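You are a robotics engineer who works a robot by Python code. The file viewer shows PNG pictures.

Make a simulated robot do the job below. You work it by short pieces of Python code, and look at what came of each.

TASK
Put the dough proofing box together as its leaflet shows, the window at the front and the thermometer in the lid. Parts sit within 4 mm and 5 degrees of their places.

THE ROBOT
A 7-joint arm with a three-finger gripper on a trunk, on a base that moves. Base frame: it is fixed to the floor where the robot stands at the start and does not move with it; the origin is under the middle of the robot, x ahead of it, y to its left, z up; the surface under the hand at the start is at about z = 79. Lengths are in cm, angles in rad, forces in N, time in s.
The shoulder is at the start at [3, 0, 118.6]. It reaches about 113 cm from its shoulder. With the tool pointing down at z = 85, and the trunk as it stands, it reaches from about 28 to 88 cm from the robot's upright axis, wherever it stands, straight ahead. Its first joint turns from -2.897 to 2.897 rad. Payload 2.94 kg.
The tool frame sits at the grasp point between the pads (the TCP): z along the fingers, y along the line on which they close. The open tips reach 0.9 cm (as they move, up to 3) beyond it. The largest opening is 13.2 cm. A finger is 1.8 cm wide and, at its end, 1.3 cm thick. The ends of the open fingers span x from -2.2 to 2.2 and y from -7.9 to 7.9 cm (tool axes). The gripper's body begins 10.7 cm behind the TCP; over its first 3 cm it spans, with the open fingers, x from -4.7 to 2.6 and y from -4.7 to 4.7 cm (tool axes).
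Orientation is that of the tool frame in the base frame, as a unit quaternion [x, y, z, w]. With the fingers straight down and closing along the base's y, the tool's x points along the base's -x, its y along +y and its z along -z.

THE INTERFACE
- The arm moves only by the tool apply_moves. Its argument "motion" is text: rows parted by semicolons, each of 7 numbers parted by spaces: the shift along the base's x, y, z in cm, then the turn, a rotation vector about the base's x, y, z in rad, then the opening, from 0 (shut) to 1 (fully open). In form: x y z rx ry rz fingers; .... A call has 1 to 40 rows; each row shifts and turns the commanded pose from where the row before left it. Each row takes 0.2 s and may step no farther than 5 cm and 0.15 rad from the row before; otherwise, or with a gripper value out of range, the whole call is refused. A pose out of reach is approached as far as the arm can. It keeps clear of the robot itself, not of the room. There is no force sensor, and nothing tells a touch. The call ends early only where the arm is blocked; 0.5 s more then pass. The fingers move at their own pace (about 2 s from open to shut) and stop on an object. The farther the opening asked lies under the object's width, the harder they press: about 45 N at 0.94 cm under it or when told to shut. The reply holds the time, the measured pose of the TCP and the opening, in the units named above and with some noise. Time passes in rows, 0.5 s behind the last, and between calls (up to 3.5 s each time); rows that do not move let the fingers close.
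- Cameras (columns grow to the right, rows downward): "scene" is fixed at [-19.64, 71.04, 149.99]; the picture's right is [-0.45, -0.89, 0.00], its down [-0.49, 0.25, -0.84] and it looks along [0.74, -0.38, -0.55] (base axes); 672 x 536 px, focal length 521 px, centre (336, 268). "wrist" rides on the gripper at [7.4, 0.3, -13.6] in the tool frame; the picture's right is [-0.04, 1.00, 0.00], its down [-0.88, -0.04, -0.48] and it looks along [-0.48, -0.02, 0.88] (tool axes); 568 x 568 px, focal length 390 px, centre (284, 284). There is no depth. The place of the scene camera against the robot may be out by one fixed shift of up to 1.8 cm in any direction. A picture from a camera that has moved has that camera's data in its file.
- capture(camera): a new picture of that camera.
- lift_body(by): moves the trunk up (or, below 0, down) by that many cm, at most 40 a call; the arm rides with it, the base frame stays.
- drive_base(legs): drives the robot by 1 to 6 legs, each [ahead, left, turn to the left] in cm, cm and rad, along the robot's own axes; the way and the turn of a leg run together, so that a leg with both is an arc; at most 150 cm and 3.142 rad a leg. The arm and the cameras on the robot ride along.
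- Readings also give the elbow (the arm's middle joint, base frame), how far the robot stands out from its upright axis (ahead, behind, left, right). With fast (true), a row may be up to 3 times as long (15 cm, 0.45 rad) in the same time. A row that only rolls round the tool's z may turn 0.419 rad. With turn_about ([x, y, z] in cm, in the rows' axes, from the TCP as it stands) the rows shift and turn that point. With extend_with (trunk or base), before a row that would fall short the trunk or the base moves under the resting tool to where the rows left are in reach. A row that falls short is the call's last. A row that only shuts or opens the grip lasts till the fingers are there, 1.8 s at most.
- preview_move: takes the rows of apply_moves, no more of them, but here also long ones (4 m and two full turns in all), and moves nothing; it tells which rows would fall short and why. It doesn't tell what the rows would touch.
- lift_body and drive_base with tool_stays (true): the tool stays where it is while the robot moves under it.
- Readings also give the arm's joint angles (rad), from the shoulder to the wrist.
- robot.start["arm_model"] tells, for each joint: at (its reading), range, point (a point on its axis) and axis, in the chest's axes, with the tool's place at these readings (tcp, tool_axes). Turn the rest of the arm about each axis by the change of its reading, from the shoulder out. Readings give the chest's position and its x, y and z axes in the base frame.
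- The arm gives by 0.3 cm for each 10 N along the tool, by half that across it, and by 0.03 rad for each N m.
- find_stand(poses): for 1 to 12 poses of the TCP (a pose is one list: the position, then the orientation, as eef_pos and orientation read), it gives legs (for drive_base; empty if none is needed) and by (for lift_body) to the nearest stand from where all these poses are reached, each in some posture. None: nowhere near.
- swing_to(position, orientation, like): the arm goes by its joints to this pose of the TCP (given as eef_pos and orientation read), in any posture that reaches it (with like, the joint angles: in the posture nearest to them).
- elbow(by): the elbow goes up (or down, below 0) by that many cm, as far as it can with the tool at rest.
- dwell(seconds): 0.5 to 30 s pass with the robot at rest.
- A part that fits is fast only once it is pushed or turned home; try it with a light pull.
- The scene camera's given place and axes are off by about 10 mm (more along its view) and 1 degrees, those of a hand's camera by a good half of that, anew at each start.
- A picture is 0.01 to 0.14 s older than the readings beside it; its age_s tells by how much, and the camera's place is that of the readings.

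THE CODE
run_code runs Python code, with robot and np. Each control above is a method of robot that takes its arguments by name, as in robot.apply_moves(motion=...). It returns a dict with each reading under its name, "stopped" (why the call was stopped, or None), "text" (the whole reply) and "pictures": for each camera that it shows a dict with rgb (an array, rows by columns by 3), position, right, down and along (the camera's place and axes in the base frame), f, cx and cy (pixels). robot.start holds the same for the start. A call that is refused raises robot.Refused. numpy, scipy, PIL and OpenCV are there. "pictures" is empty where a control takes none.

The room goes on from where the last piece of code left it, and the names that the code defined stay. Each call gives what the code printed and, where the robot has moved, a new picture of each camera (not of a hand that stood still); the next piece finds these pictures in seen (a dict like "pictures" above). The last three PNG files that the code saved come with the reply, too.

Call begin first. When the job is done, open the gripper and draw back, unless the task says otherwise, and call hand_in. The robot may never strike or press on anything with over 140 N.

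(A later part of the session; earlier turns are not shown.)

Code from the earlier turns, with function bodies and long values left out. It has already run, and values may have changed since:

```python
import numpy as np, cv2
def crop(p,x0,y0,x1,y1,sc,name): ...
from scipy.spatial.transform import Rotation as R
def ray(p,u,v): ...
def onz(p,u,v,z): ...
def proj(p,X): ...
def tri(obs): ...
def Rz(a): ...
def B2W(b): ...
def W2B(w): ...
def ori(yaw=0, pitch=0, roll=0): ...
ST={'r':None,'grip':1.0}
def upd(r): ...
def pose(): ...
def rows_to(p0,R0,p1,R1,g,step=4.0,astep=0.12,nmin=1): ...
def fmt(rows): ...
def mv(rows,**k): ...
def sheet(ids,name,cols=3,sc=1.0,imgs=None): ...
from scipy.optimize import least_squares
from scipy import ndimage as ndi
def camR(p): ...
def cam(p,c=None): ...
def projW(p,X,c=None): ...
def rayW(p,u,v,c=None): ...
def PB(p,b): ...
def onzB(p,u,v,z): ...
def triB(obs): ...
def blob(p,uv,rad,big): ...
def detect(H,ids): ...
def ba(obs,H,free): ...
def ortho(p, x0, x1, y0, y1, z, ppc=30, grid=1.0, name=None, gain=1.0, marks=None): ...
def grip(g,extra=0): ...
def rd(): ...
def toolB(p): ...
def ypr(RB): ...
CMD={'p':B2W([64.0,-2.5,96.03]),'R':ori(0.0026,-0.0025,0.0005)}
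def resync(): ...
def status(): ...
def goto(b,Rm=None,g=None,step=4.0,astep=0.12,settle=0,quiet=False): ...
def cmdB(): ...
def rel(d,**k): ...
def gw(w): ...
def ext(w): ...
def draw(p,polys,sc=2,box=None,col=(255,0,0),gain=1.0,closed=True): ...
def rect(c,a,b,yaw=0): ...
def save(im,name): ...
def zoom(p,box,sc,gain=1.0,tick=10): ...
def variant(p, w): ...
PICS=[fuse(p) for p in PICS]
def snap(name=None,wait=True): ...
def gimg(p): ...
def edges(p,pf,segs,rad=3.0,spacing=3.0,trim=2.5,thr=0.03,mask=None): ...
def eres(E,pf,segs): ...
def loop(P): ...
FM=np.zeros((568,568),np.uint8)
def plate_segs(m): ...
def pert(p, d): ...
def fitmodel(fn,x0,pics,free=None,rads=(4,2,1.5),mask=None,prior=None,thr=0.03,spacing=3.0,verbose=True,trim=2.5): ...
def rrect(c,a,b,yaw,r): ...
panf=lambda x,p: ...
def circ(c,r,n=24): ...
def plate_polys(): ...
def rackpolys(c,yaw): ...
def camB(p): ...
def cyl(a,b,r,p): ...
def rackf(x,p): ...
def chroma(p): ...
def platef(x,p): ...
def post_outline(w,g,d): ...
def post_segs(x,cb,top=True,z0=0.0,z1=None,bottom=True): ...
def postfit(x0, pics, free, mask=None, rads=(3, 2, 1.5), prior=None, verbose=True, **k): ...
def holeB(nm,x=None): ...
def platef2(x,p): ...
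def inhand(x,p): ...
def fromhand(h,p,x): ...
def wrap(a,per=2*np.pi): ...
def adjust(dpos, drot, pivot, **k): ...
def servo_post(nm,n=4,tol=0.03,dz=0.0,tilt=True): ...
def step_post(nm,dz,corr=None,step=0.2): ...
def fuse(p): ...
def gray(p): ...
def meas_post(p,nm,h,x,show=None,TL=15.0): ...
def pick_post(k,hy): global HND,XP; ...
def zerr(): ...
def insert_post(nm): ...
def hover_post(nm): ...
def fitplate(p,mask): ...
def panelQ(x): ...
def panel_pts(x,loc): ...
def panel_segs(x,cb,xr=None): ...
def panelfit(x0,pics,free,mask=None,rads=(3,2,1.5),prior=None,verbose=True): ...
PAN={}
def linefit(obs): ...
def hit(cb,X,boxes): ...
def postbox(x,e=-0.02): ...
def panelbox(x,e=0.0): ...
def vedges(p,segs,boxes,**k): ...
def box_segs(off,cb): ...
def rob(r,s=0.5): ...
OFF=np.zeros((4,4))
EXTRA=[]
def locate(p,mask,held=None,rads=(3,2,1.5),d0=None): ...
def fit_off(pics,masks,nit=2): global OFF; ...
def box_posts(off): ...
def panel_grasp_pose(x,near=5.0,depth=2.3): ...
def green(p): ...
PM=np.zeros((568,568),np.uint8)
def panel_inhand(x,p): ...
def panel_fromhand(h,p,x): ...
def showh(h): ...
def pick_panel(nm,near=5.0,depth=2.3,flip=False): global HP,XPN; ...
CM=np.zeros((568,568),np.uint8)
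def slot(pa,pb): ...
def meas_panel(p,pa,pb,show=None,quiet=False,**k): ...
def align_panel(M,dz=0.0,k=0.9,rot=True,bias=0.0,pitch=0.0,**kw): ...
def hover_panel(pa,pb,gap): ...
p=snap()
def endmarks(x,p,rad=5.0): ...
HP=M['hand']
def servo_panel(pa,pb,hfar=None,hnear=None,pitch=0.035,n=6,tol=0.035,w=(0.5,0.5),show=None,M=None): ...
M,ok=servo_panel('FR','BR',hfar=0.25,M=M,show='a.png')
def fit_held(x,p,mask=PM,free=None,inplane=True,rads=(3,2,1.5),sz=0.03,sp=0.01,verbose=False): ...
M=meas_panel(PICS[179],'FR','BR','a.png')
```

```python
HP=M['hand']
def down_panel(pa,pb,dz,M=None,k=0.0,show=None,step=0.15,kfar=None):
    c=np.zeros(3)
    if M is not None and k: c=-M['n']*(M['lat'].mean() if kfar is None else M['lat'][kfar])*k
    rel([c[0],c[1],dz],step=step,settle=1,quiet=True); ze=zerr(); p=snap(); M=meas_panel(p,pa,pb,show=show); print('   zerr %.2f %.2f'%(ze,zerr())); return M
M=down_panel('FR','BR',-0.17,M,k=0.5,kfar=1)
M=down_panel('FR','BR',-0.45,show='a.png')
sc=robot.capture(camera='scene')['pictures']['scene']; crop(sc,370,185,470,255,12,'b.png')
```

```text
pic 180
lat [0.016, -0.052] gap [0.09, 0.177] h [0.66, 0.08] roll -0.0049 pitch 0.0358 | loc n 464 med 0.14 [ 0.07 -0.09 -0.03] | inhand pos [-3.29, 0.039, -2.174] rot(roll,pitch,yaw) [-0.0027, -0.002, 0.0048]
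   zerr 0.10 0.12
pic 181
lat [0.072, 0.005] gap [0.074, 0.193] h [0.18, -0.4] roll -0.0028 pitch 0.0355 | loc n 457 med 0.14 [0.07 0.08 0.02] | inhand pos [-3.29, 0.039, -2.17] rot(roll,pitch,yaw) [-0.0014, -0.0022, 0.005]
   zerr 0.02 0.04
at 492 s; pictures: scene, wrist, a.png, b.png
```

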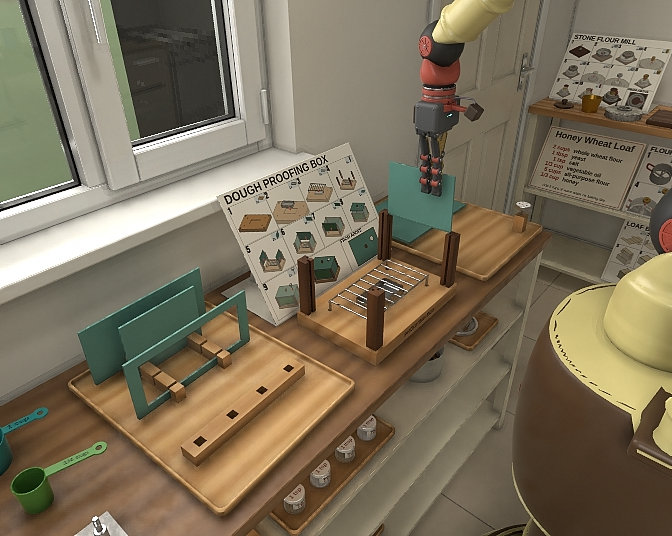

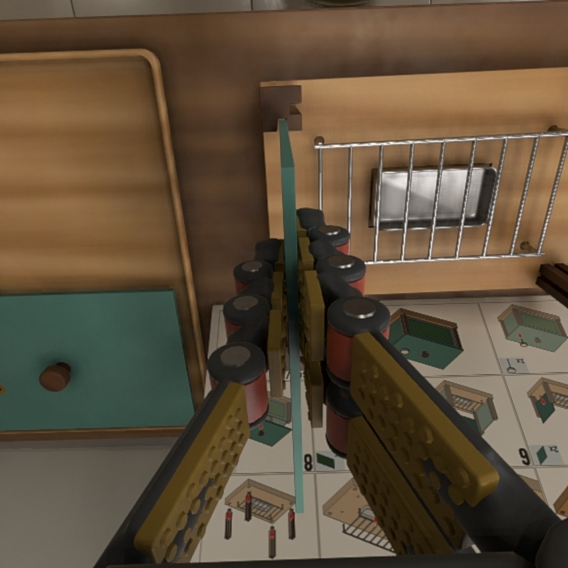

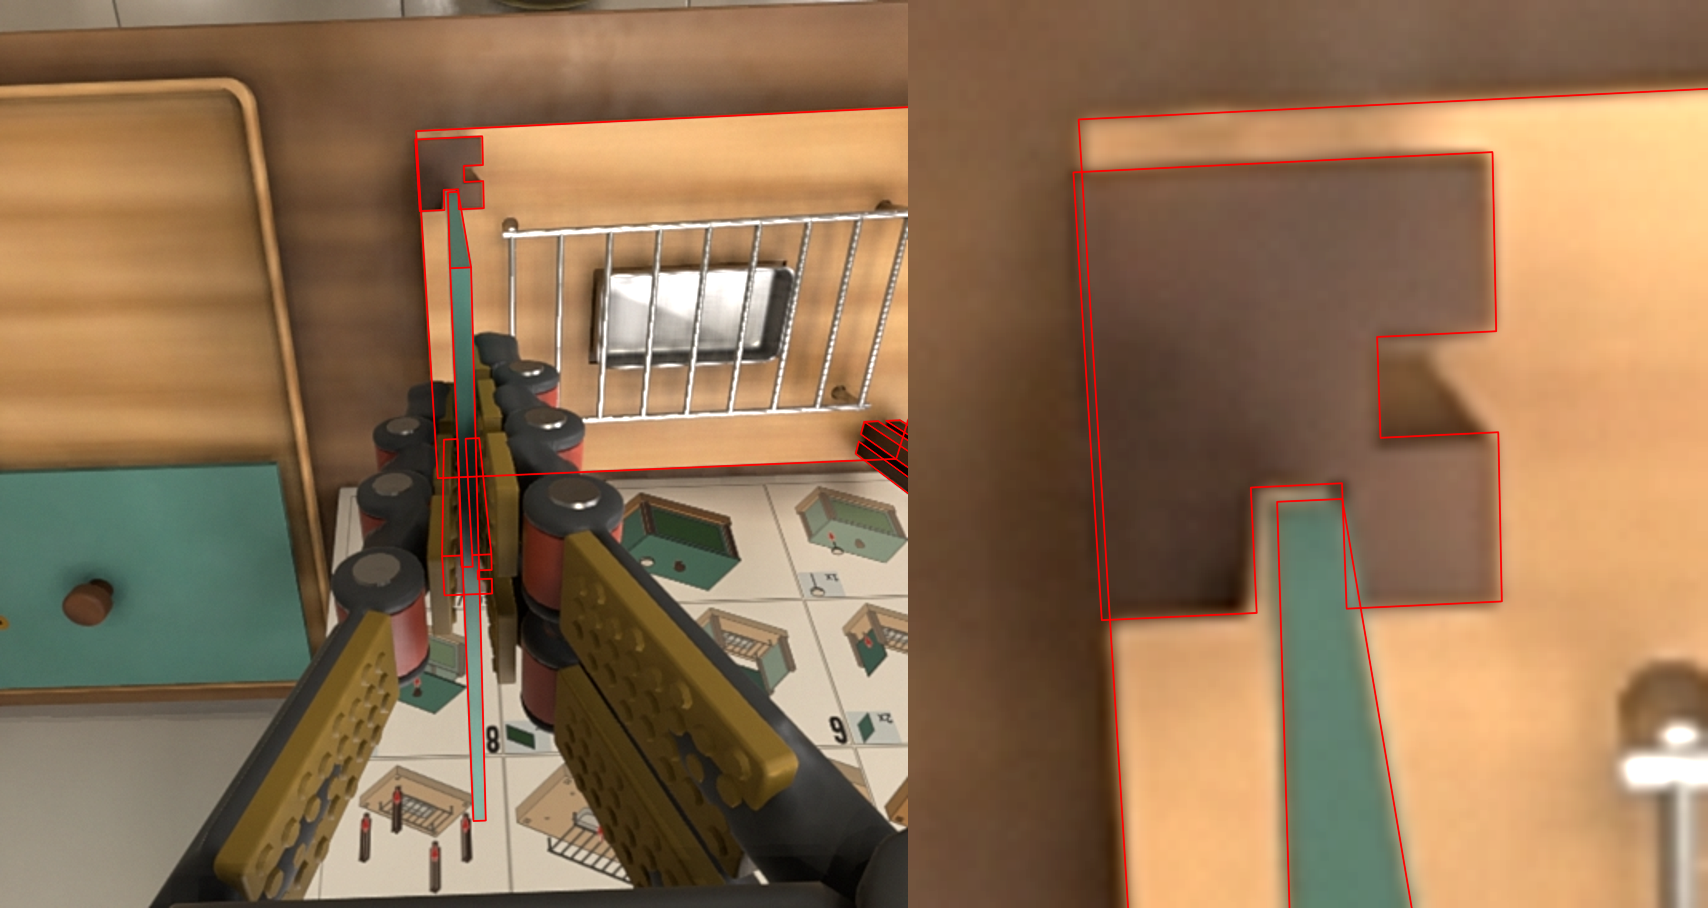

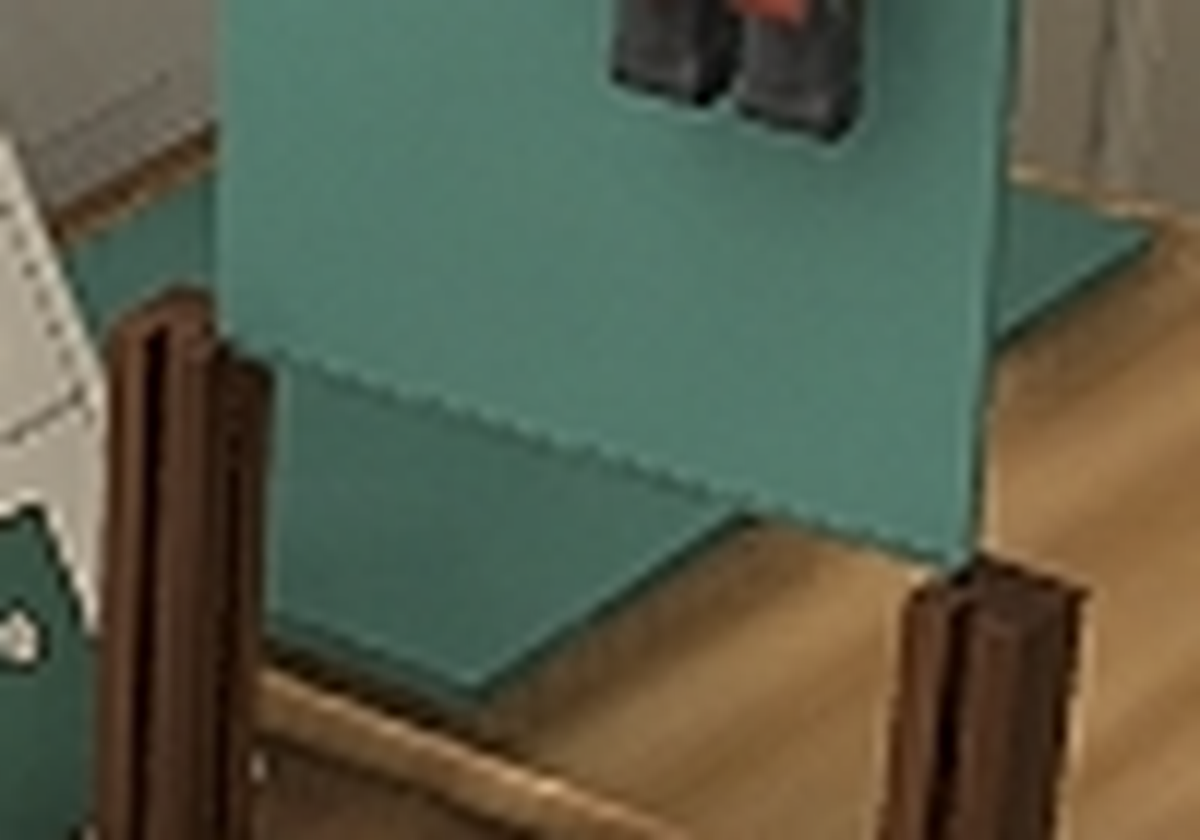

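```python
rel([0.06,-0.06,0],settle=2,quiet=True); p=snap(); M=meas_panel(p,'FR','BR')
if abs(M['lat']).max()>0.06:
    align_panel(M,rot=False,k=0.6); p=snap(); M=meas_panel(p,'FR','BR')
M=down_panel('FR','BR',-0.3)
M=down_panel('FR','BR',-0.35,show='a.png')
sc=robot.capture(camera='scene')['pictures']['scene']; crop(sc,370,185,470,255,12,'b.png')
```

```text
pic 182
lat [0.044, -0.021] gap [0.195, 0.071] h [0.17, -0.4] roll -0.0040 pitch 0.0350 | loc n 452 med 0.12 [0.11 0.11 0.02] | inhand pos [-3.29, 0.04, -2.169] rot(roll,pitch,yaw) [-0.0017, -0.0029, 0.0051]
pic 183
lat [0.039, -0.03] gap [0.161, 0.105] h [-0.02, -0.6] roll -0.0048 pitch 0.0352 | loc n 450 med 0.13 [ 0.09 -0.02 -0.03] | inhand pos [-3.292, 0.039, -2.168] rot(roll,pitch,yaw) [-0.0022, -0.0027, 0.005]
   zerr 0.22 0.24
pic 184
lat [0.02, -0.045] gap [0.179, 0.088] h [-0.48, -1.04] roll -0.0041 pitch 0.0342 | loc n 439 med 0.12 [ 0.14 -0.06  0.01] | inhand pos [-3.293, 0.041, -2.165] rot(roll,pitch,yaw) [-0.0023, -0.0034, 0.005]
   zerr -0.05 -0.04
at 496 s; pictures: scene, wrist, a.png, b.png
```

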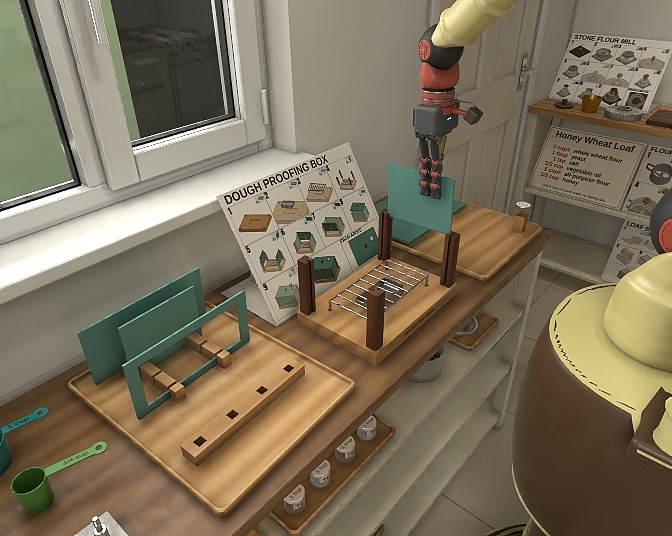

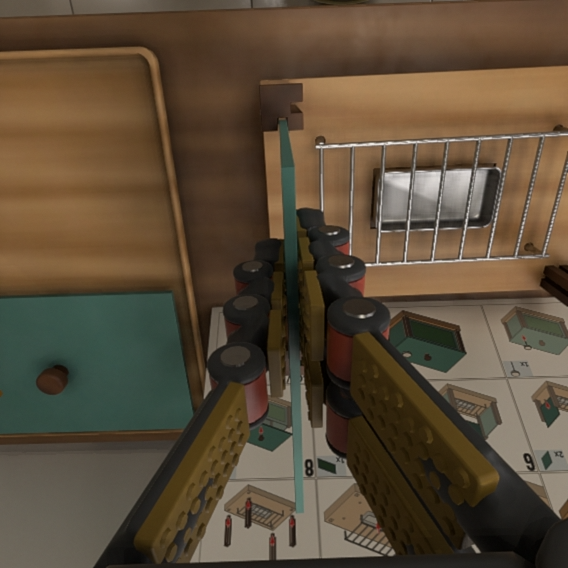

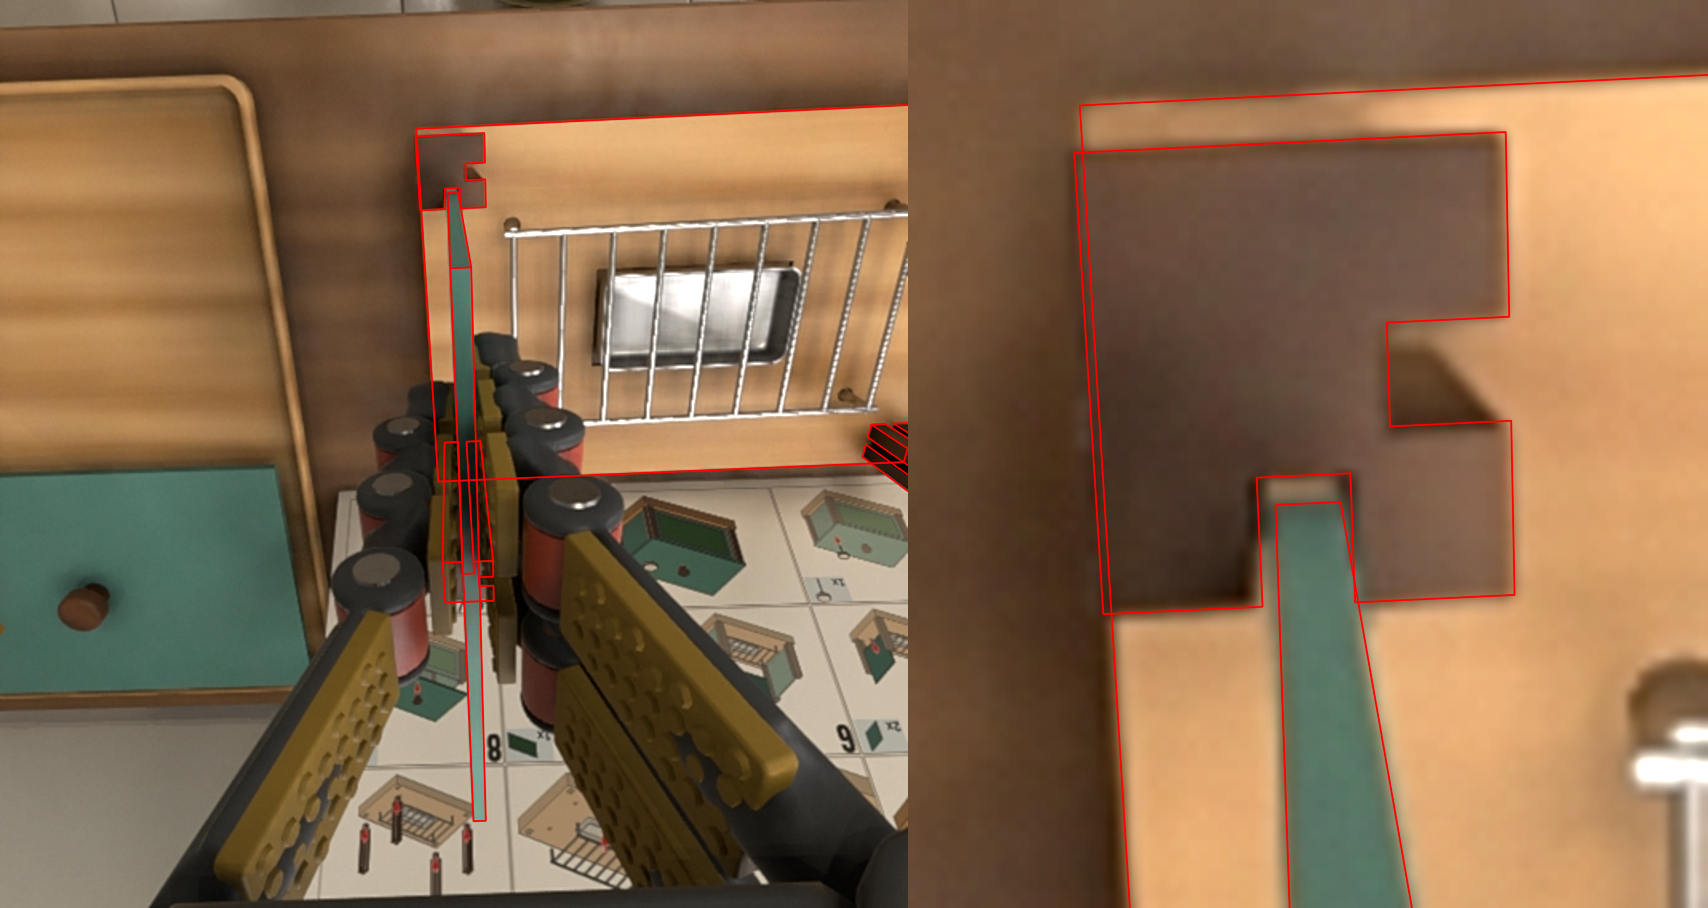

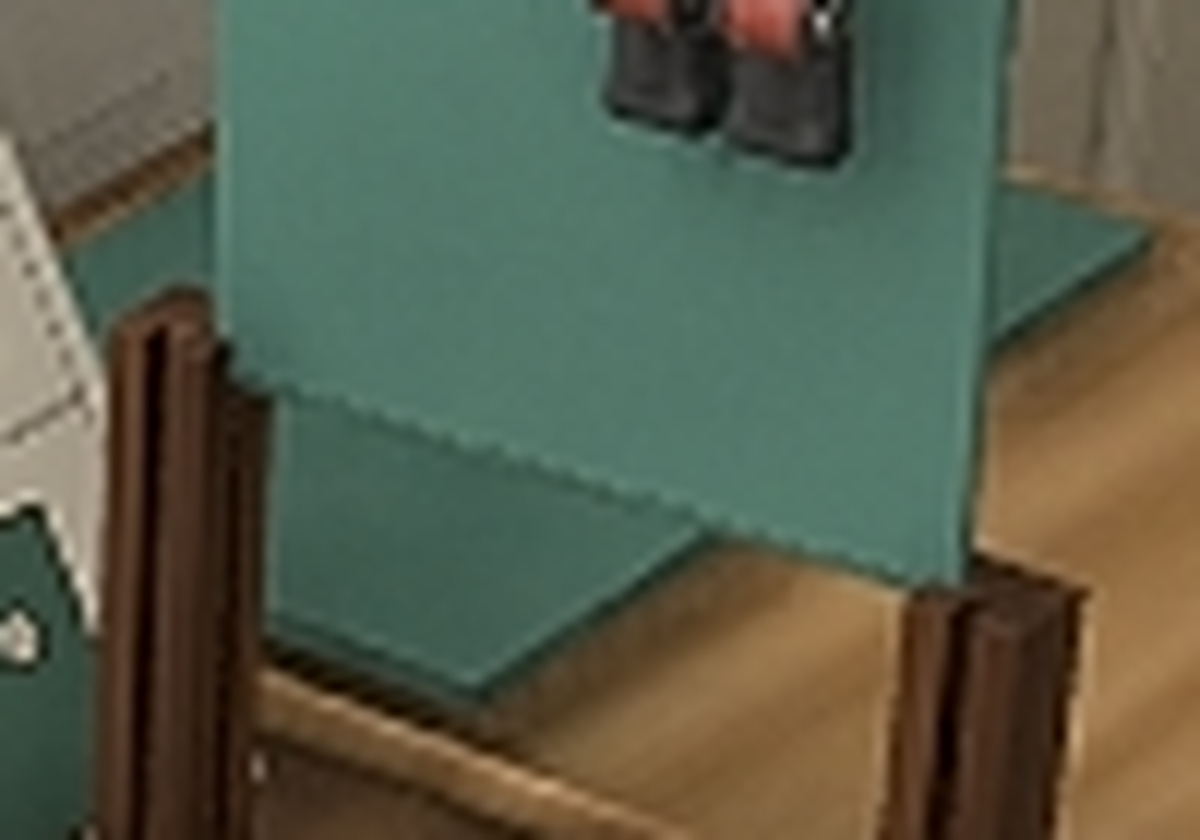

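```python
def meas_panel(p,pa,pb,show=None,quiet=False,nofit=False,**k):
    x=panel_fromhand(HP,p,XPN); q=locate(p,CM,held=x,d0=ST.get('dloc'))
    ST['dloc']=q['d']; x=panel_fromhand(HP,q,XPN); extra=''
    if nofit:
        em=endmarks(x,q); extra='top marks '+str([round(float((e[1]-PB(q,panel_pts(x,e[0])))@e[2]),1) for e in em[1:] if e is not None])
    else: x=fit_held(x,q,**k)
    a,b,u,n=slot(pa,pb)
    cn=panel_pts(x,[-x[6]/2,0,-x[8]]); cf=panel_pts(x,[x[6]/2,0,-x[8]])
    M=dict(x=x,q=q,lat=np.array([(cn-a)@n,(cf-b)@n]),gap=np.array([(cn-a)@u-0.49,(b-cf)@u-0.49]),h=np.array([cn[2]-a[2],cf[2]-b[2]]),u=u,n=n,cn=cn,cf=cf,hand=panel_inhand(x,q))
    if not quiet: print('lat',M['lat'].round(3).tolist(),'gap',M['gap'].round(3).tolist(),'h',M['h'].round(2).tolist(),'roll %.4f pitch %.4f'%(x[4],x[5]),'| n',q['nE'],'med %.2f'%q['med'],W2B(q['d'][:3]),'|',extra or showh(M['hand']))
    if show:
        pol=[np.array(s) for s in box_segs(OFF,camB(q))]+[np.array(s) for s in panel_segs(x,camB(q))]
        A=draw(q,pol,1.6,gain=1.4); c=PB(q,a+0.6*u).astype(int); bx=(c[0]-40,c[1]-50,c[0]+40,c[1]+41)
        Z=draw(q,pol,10,bx,gain=1.6)[:A.shape[0]]; save(np.hstack([A,Z]),show)
    return M
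def slide_panel(pa,pb,M,targets=(-2.5,-4.5,-7,-9.5,-11.5,-12.4)):
    for ht in targets:
        dz=ht-M['h'].mean()
        x=M['x']; rot=abs(x[4])>0.008 or abs(x[5])>0.007
        align_panel(M,dz=dz,rot=rot,k=0.6,step=0.4,pitch=0.0); ze=zerr()
        p=snap(); M=meas_panel(p,pa,pb,nofit=True); print('   zerr %.2f %.2f'%(ze,zerr()))
        if zerr()>0.35 or abs(M['h'].mean()-ht)>0.35: print('HELD UP'); break
    return M
M=down_panel('FR','BR',-0.5); HP=M['hand']
align_panel(M,rot=True,pitch=0.0,k=0.6); p=snap(); M=meas_panel(p,'FR','BR',nofit=True)
M=slide_panel('FR','BR',M)
M=meas_panel(PICS[-1],'FR','BR',nofit=True,show='a.png',quiet=True)
```

```text
pic 185
lat [0.065, -0.001] gap [0.171, 0.095] h [-0.99, -1.55] roll -0.0030 pitch 0.0341 | n 436 med 0.12 [ 0.17  0.01 -0.  ] | inhand pos [-3.292, 0.039, -2.165] rot(roll,pitch,yaw) [-0.0016, -0.0035, 0.005]
   zerr 0.06 0.08
pic 186
lat [0.033, -0.028] gap [0.189, 0.067] h [-1.29, -1.18] roll 0.0019 pitch -0.0068 | n 471 med 0.11 [0.04 0.12 0.01] | top marks [0.0, -0.2]
pic 187
lat [-0.028, 0.057] gap [0.094, 0.163] h [-2.56, -2.47] roll 0.0015 pitch -0.0050 | n 464 med 0.11 [0.11 0.01 0.06] | top marks [-0.0, -0.2]
   zerr -0.08 -0.06
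pic 188
lat [-0.034, -0.096] gap [0.065, 0.191] h [-4.51, -4.48] roll 0.0026 pitch -0.0018 | n 389 med 0.08 [ 0.01  0.1  -0.01] | top marks [-0.0, -0.2]
   zerr 0.14 0.14
pic 189
lat [0.07, 0.022] gap [0.082, 0.174] h [-7.04, -6.99] roll 0.0017 pitch -0.0029 | n 418 med 0.11 [ 0.13  0.03 -0.04] | top marks [-0.1, -0.2]
   zerr 0.02 0.02
pic 190
lat [-0.031, 0.055] gap [0.164, 0.092] h [-9.47, -9.46] roll 0.0008 pitch -0.0007 | n 415 med 0.10 [0.04 0.13 0.08] | top marks [-0.1, -0.0]
   zerr 0.04 0.04
pic 191
lat [-0.052, -0.096] gap [0.12, 0.137] h [-11.51, -11.42] roll -0.0051 pitch -0.0059 | n 412 med 0.15 [-0.03  0.13  0.04] | top marks [-0.5, -0.2]
   zerr 0.16 0.17
pic 192
lat [0.026, -0.024] gap [0.146, 0.111] h [-12.57, -12.44] roll -0.0023 pitch -0.0081 | n 371 med 0.15 [0.16 0.04 0.  ] | top marks [-1.0, 0.5]
   zerr -0.02 0.00
at 512 s; pictures: scene, wrist, a.png
```

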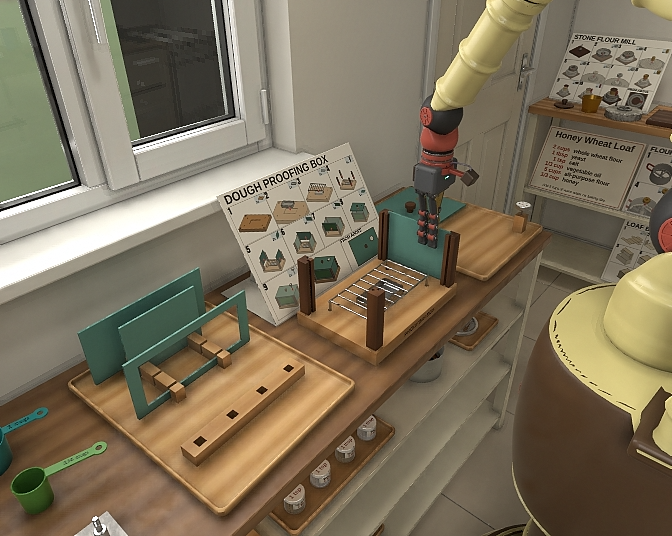

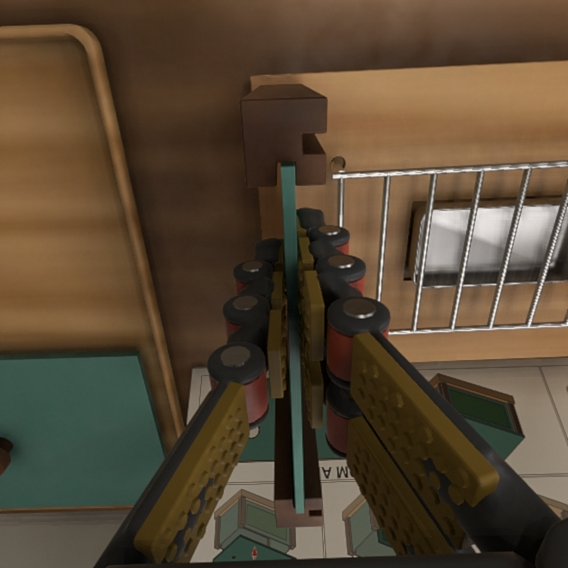

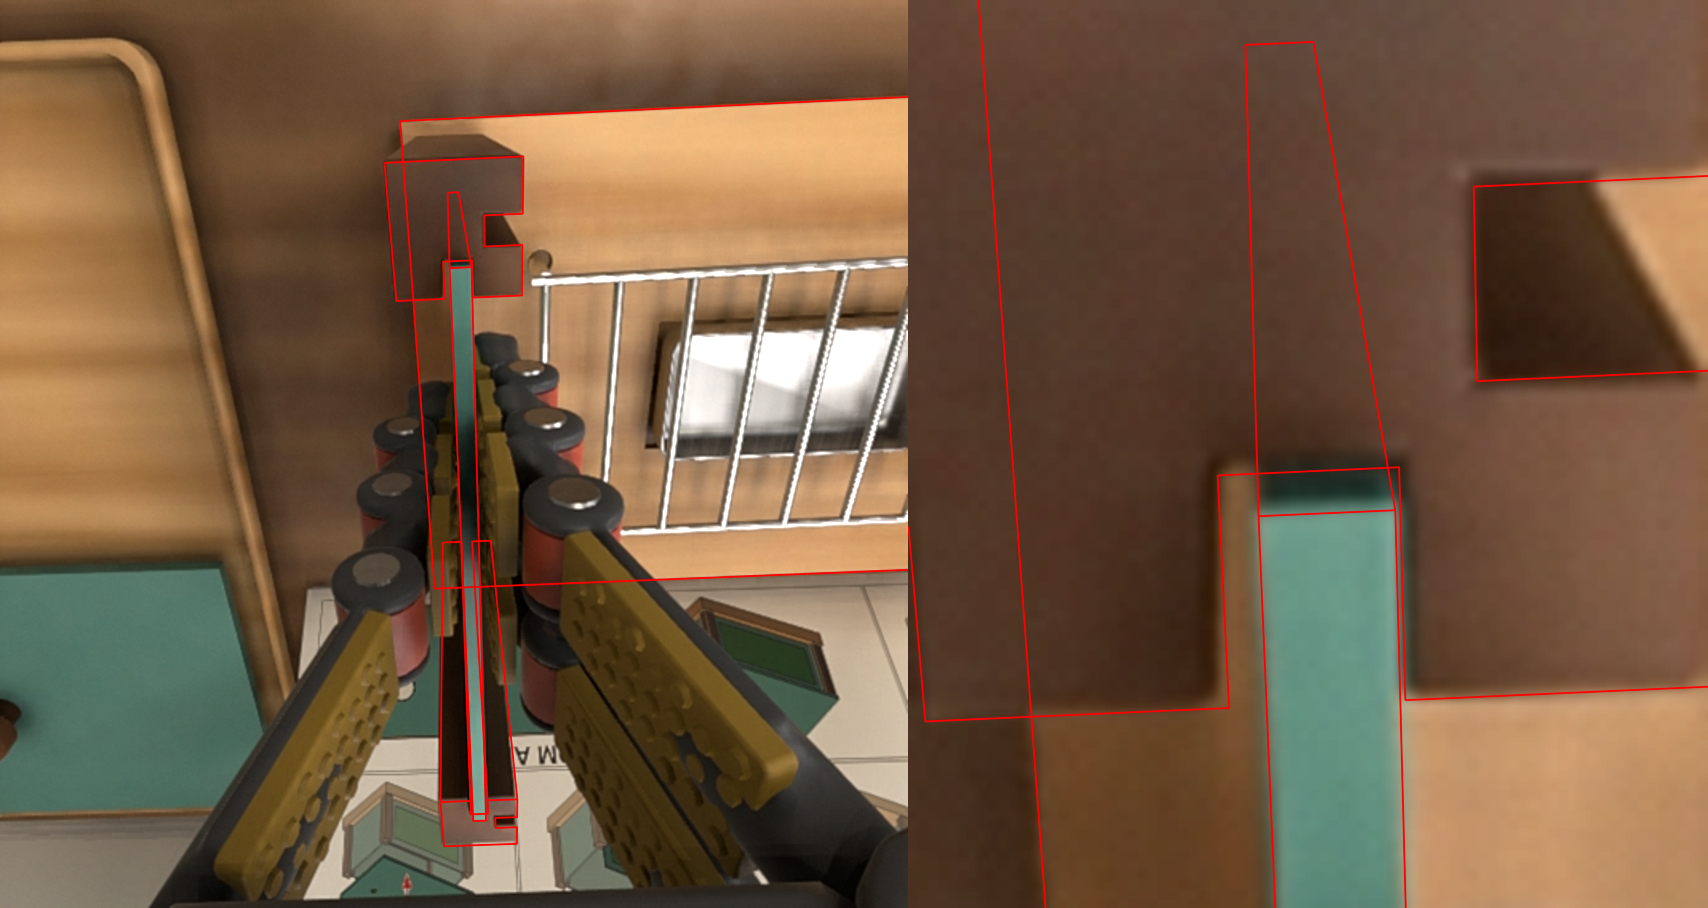

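```python
def finish_panel(pa,pb,M):
    for dz in (-13.0-M['h'].mean(),-0.25,-0.2):
        rel([0,0,dz],step=0.2,settle=1,quiet=True); p=snap(); M=meas_panel(p,pa,pb,nofit=True); print('   zerr %.2f'%zerr())
        if zerr()>0.25: break
    rel([0,0,max(0,zerr()-0.05)],step=0.2,quiet=True)
    grip(gw(1.0)); grip(gw(2.2)); p=snap()
    rel([0,0,8],step=1.5,settle=1,quiet=True); p=snap()
    a,b,u,n=slot(pa,pb); x=np.r_[(a+b)/2-[0,0,0.3],np.arctan2(u[1],u[0]),0,0,XPN[6],0.4,12.75]
    EXTRA.append(x); return x
finish_panel('FR','BR',M)
goto([60,-8,106],ori(0,0),g=1.0,quiet=True,settle=1); p=snap(); q=locate(p,FM)
x=panelfit(EXTRA[-1],[q],[1,2,3,8],mask=FM)
save(draw(q,[np.array(s) for s in box_segs(OFF,camB(q))]+[np.array(s) for s in panel_segs(x,camB(q))],2.4,gain=1.4),'a.png')
```

```text
pic 193
lat [0.039, -0.016] gap [0.193, 0.064] h [-12.97, -12.9] roll -0.0012 pitch -0.0040 | n 453 med 0.18 [ 0.1  -0.07  0.02] | top marks [-1.2, 1.7]
   zerr 0.10
pic 194
lat [0.026, -0.033] gap [0.192, 0.064] h [-12.94, -12.89] roll -0.0018 pitch -0.0031 | n 456 med 0.18 [ 0.1  -0.06  0.05] | top marks [-1.2, 1.7]
   zerr 0.34
opening 1.01
opening 2.22
pic 195
pic 196
pic 197
fit [64.22, -17.477, 94.88, 0.005, 0.0, 0.0, 16.4, 0.4, 12.724] n 346 med 0.17
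at 522 s; pictures: scene, wrist, a.png
```

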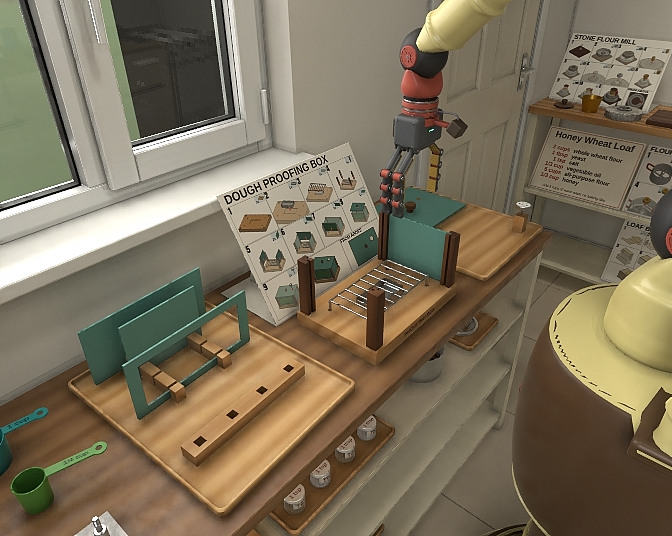

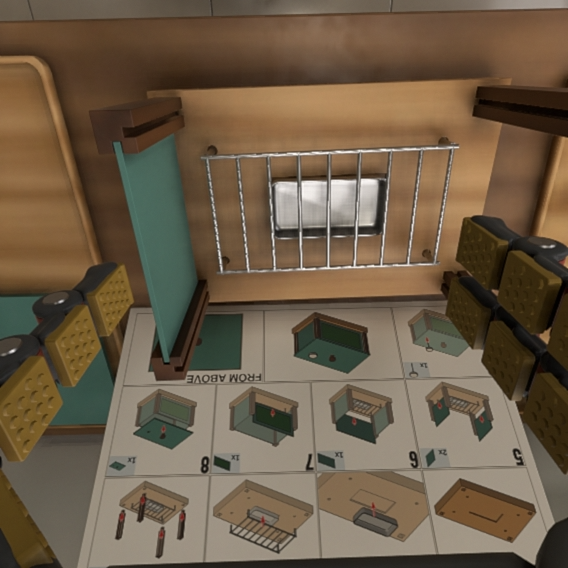

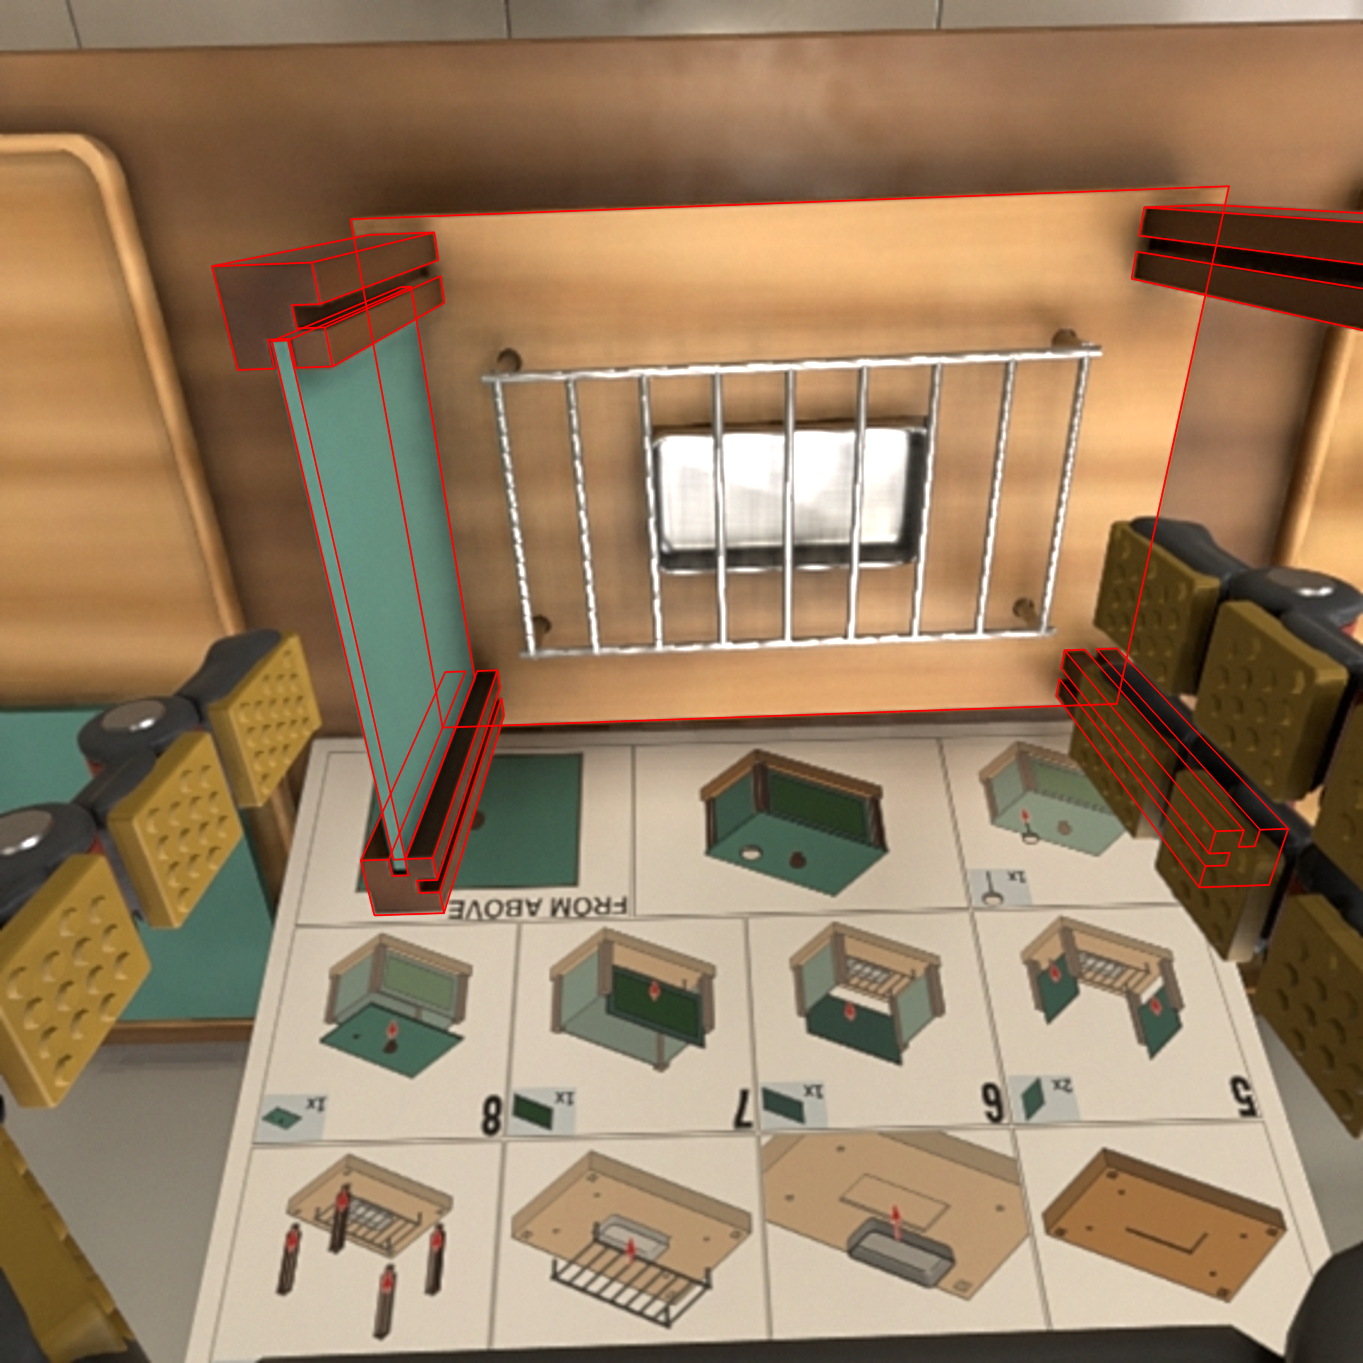

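```python
EXTRA[-1]=np.r_[(slot('FR','BR')[0]+slot('FR','BR')[1])/2-[0,0,0.18],0,0,0,16.4,0.4,12.87]
print('bench edge',onzB(p,100,20,79.0),onzB(p,500,12,79.0),'robot',W2B(ST['r']['robot x, y, heading'][:2]+[0]))
goto([60,-8,110],quiet=True)
r=upd(robot.drive_base(legs=[[3.6,16,0]])); print(r['text'])
def resync_avg():
    # estimate the commanded pose from several independent noisy readings
    ps=[];Rs=[]
    for dz in (0,0.3,-0.3,0.3,-0.3):
        mv([[0,0,dz,0,0,0,ST['grip']],[0,0,0,0,0,0,ST['grip']]]); ST['acc']=ST.get('acc',0)+dz if ps else 0
        p_,R_=pose(); ps.append(p_-[0,0,ST['acc']]); Rs.append(R_)
    print(np.std(ps,0)); CMD['p']=np.mean(ps,0)+[0,0,ST['acc']]; CMD['R']=R.concatenate(Rs).mean()
resync_avg(); status()
goto([62,-3.5,110],ori(0,-0.15),settle=1); p=snap(); q=locate(p,FM,rads=(5,3,2,1.5)); print(W2B(q['d'][:3]),W2B(q['d'][3:])*100,q['med'])
save(draw(q,[np.array(s) for s in box_segs(OFF,camB(q))],2.4,gain=1.4),'a.png')
```

```text
bench edge [ 48.09 -23.02  79.  ] [48.6  11.55 79.  ] robot [ 8.96 -0.42  0.  ]
t: 525.1
eef_pos: [54.93, 33.39, 110.18]
orientation: [-0.208, 0.978, -0.001, -0.001]
opening: 13.17
joint angles: [0.131, -0.058, 0.531, 1.749, 0.003, 0.92, -0.157]
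elbow: [20.41, 23.83, 158.86]
trunk travel left (down, up): [-25.0, 29.0]
robot x, y, heading: [5.66, 19.88, 0.394]
stands out: [56.6, 29.3, 27.7, 27.0]
chest position: [5.85, 19.86, 118.54]
chest axes: [[0.9238, 0.383, -0.0038], [-0.383, 0.9238, -0.0013], [0.0031, 0.0026, 1.0]]
[0.07 0.07 0.04]
t 529.0 B [ 63.64   8.43 110.21] ypr 0.003 -0.002 0.000 err [-0.08  0.15  0.06] aerr [0.0, 0.0, 0.0] open 13.17 
t 530.8 B [ 62.08  -3.56 109.93] ypr -0.006 -0.150 -0.002 err [ 0.08 -0.06 -0.07] aerr [-0.002, -0.0, -0.006] open 13.17 
pic 198
[0.01 0.   0.01] [-0.15  0.02 -0.04] 0.1931682675139086
at 531 s; pictures: scene, wrist, a.png
```

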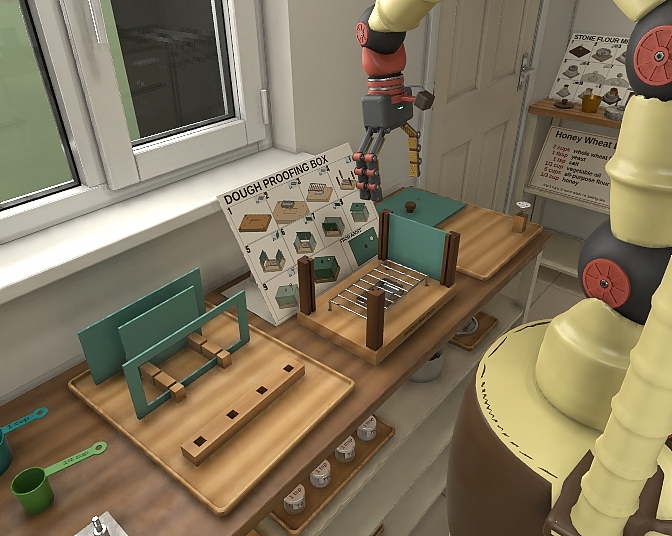

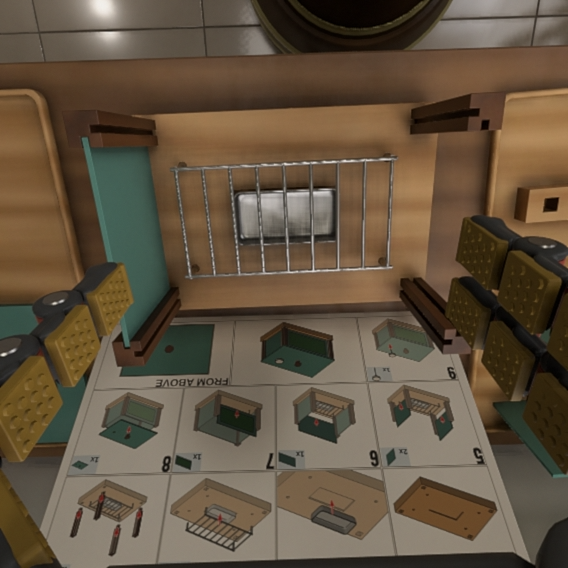

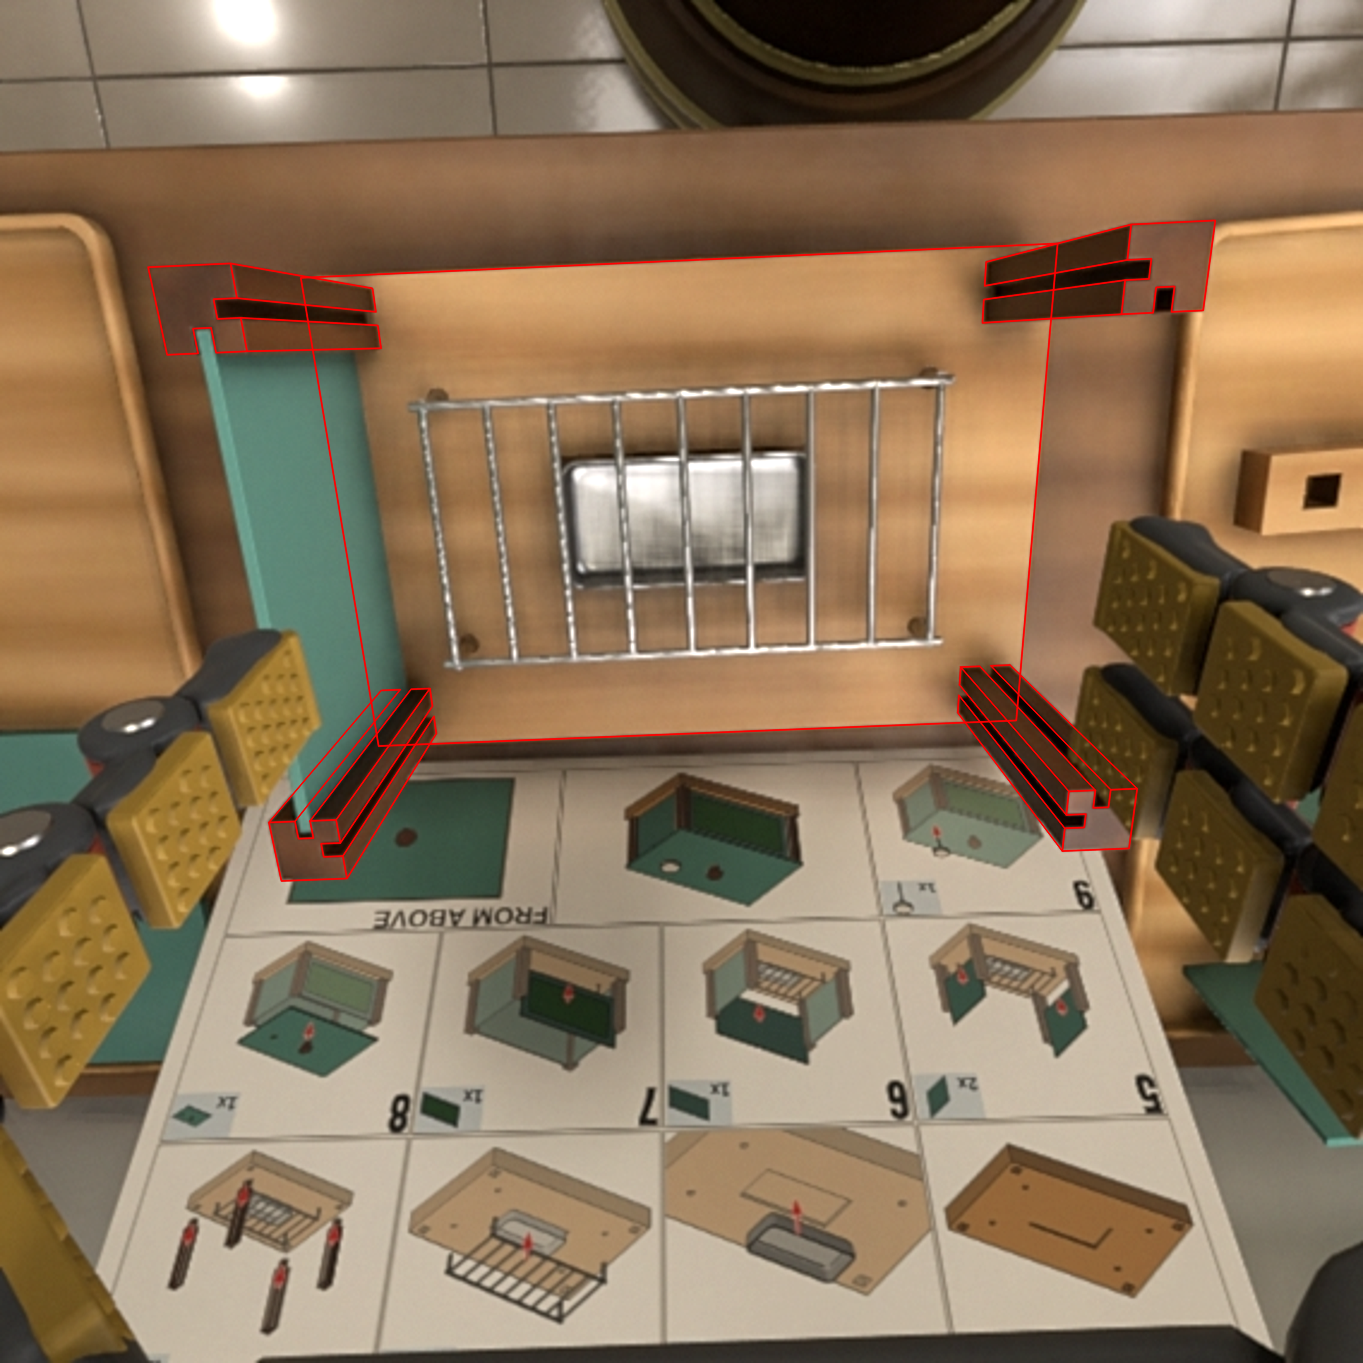

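```python
for k in PAN: PAN[k][7]=0.41; PAN[k][8]=12.85; PAN[k][2]=92.86
goto([70,30,110],ori(1.6,0),g=gw(2.2),quiet=True)
x=PAN['s2']; g,Rg=panel_grasp_pose(x); up=panelQ(x).apply([0,0,1])
goto(g+up*14,Rg,quiet=True)
goto(g+up*6.5,settle=1)
pick_panel('s2')
```

```text
t 537.9 B [86.17 33.14 96.93] ypr 1.605 0.001 -0.032 err [ 0.   -0.02 -0.13] aerr [0.001, 0.003, -0.004] open 2.17 
pic 199
[86.089, 36.391, 92.821, 1.61, -0.033, -0.003, 16.4, 0.447, 12.85]
t 540.8 B [86.25 33.01 90.52] ypr 1.605 -0.001 -0.029 err [-0.04  0.02  0.01] aerr [-0.001, 0.004, -0.005] open 2.17 
pic 200
rel [ 0.09  0.13 -0.11] [0.0004, -0.0032, 0.0047]
pic 201
rel [ 0.04 -0.04 -0.13] [-0.0005, -0.004, 0.0046]
inhand pos [-3.151, -0.014, -2.188] rot(roll,pitch,yaw) [-0.004, -0.005, 0.0045]
opening 1.0
opening 0.41
pic 202
inhand pos [-3.198, 0.045, -2.279] rot(roll,pitch,yaw) [-0.0074, -0.003, 0.0053]
t 547.2 B [86.33 33.24 94.42] ypr 1.612 0.001 -0.032 err [ 0.09  0.12 -0.09] aerr [0.001, 0.004, -0.002] open 0.41 
pic 203
inhand pos [-3.207, 0.045, -2.198] rot(roll,pitch,yaw) [-0.0069, 0.0013, 0.0055]
at 548 s; pictures: scene, wrist, a.png
```

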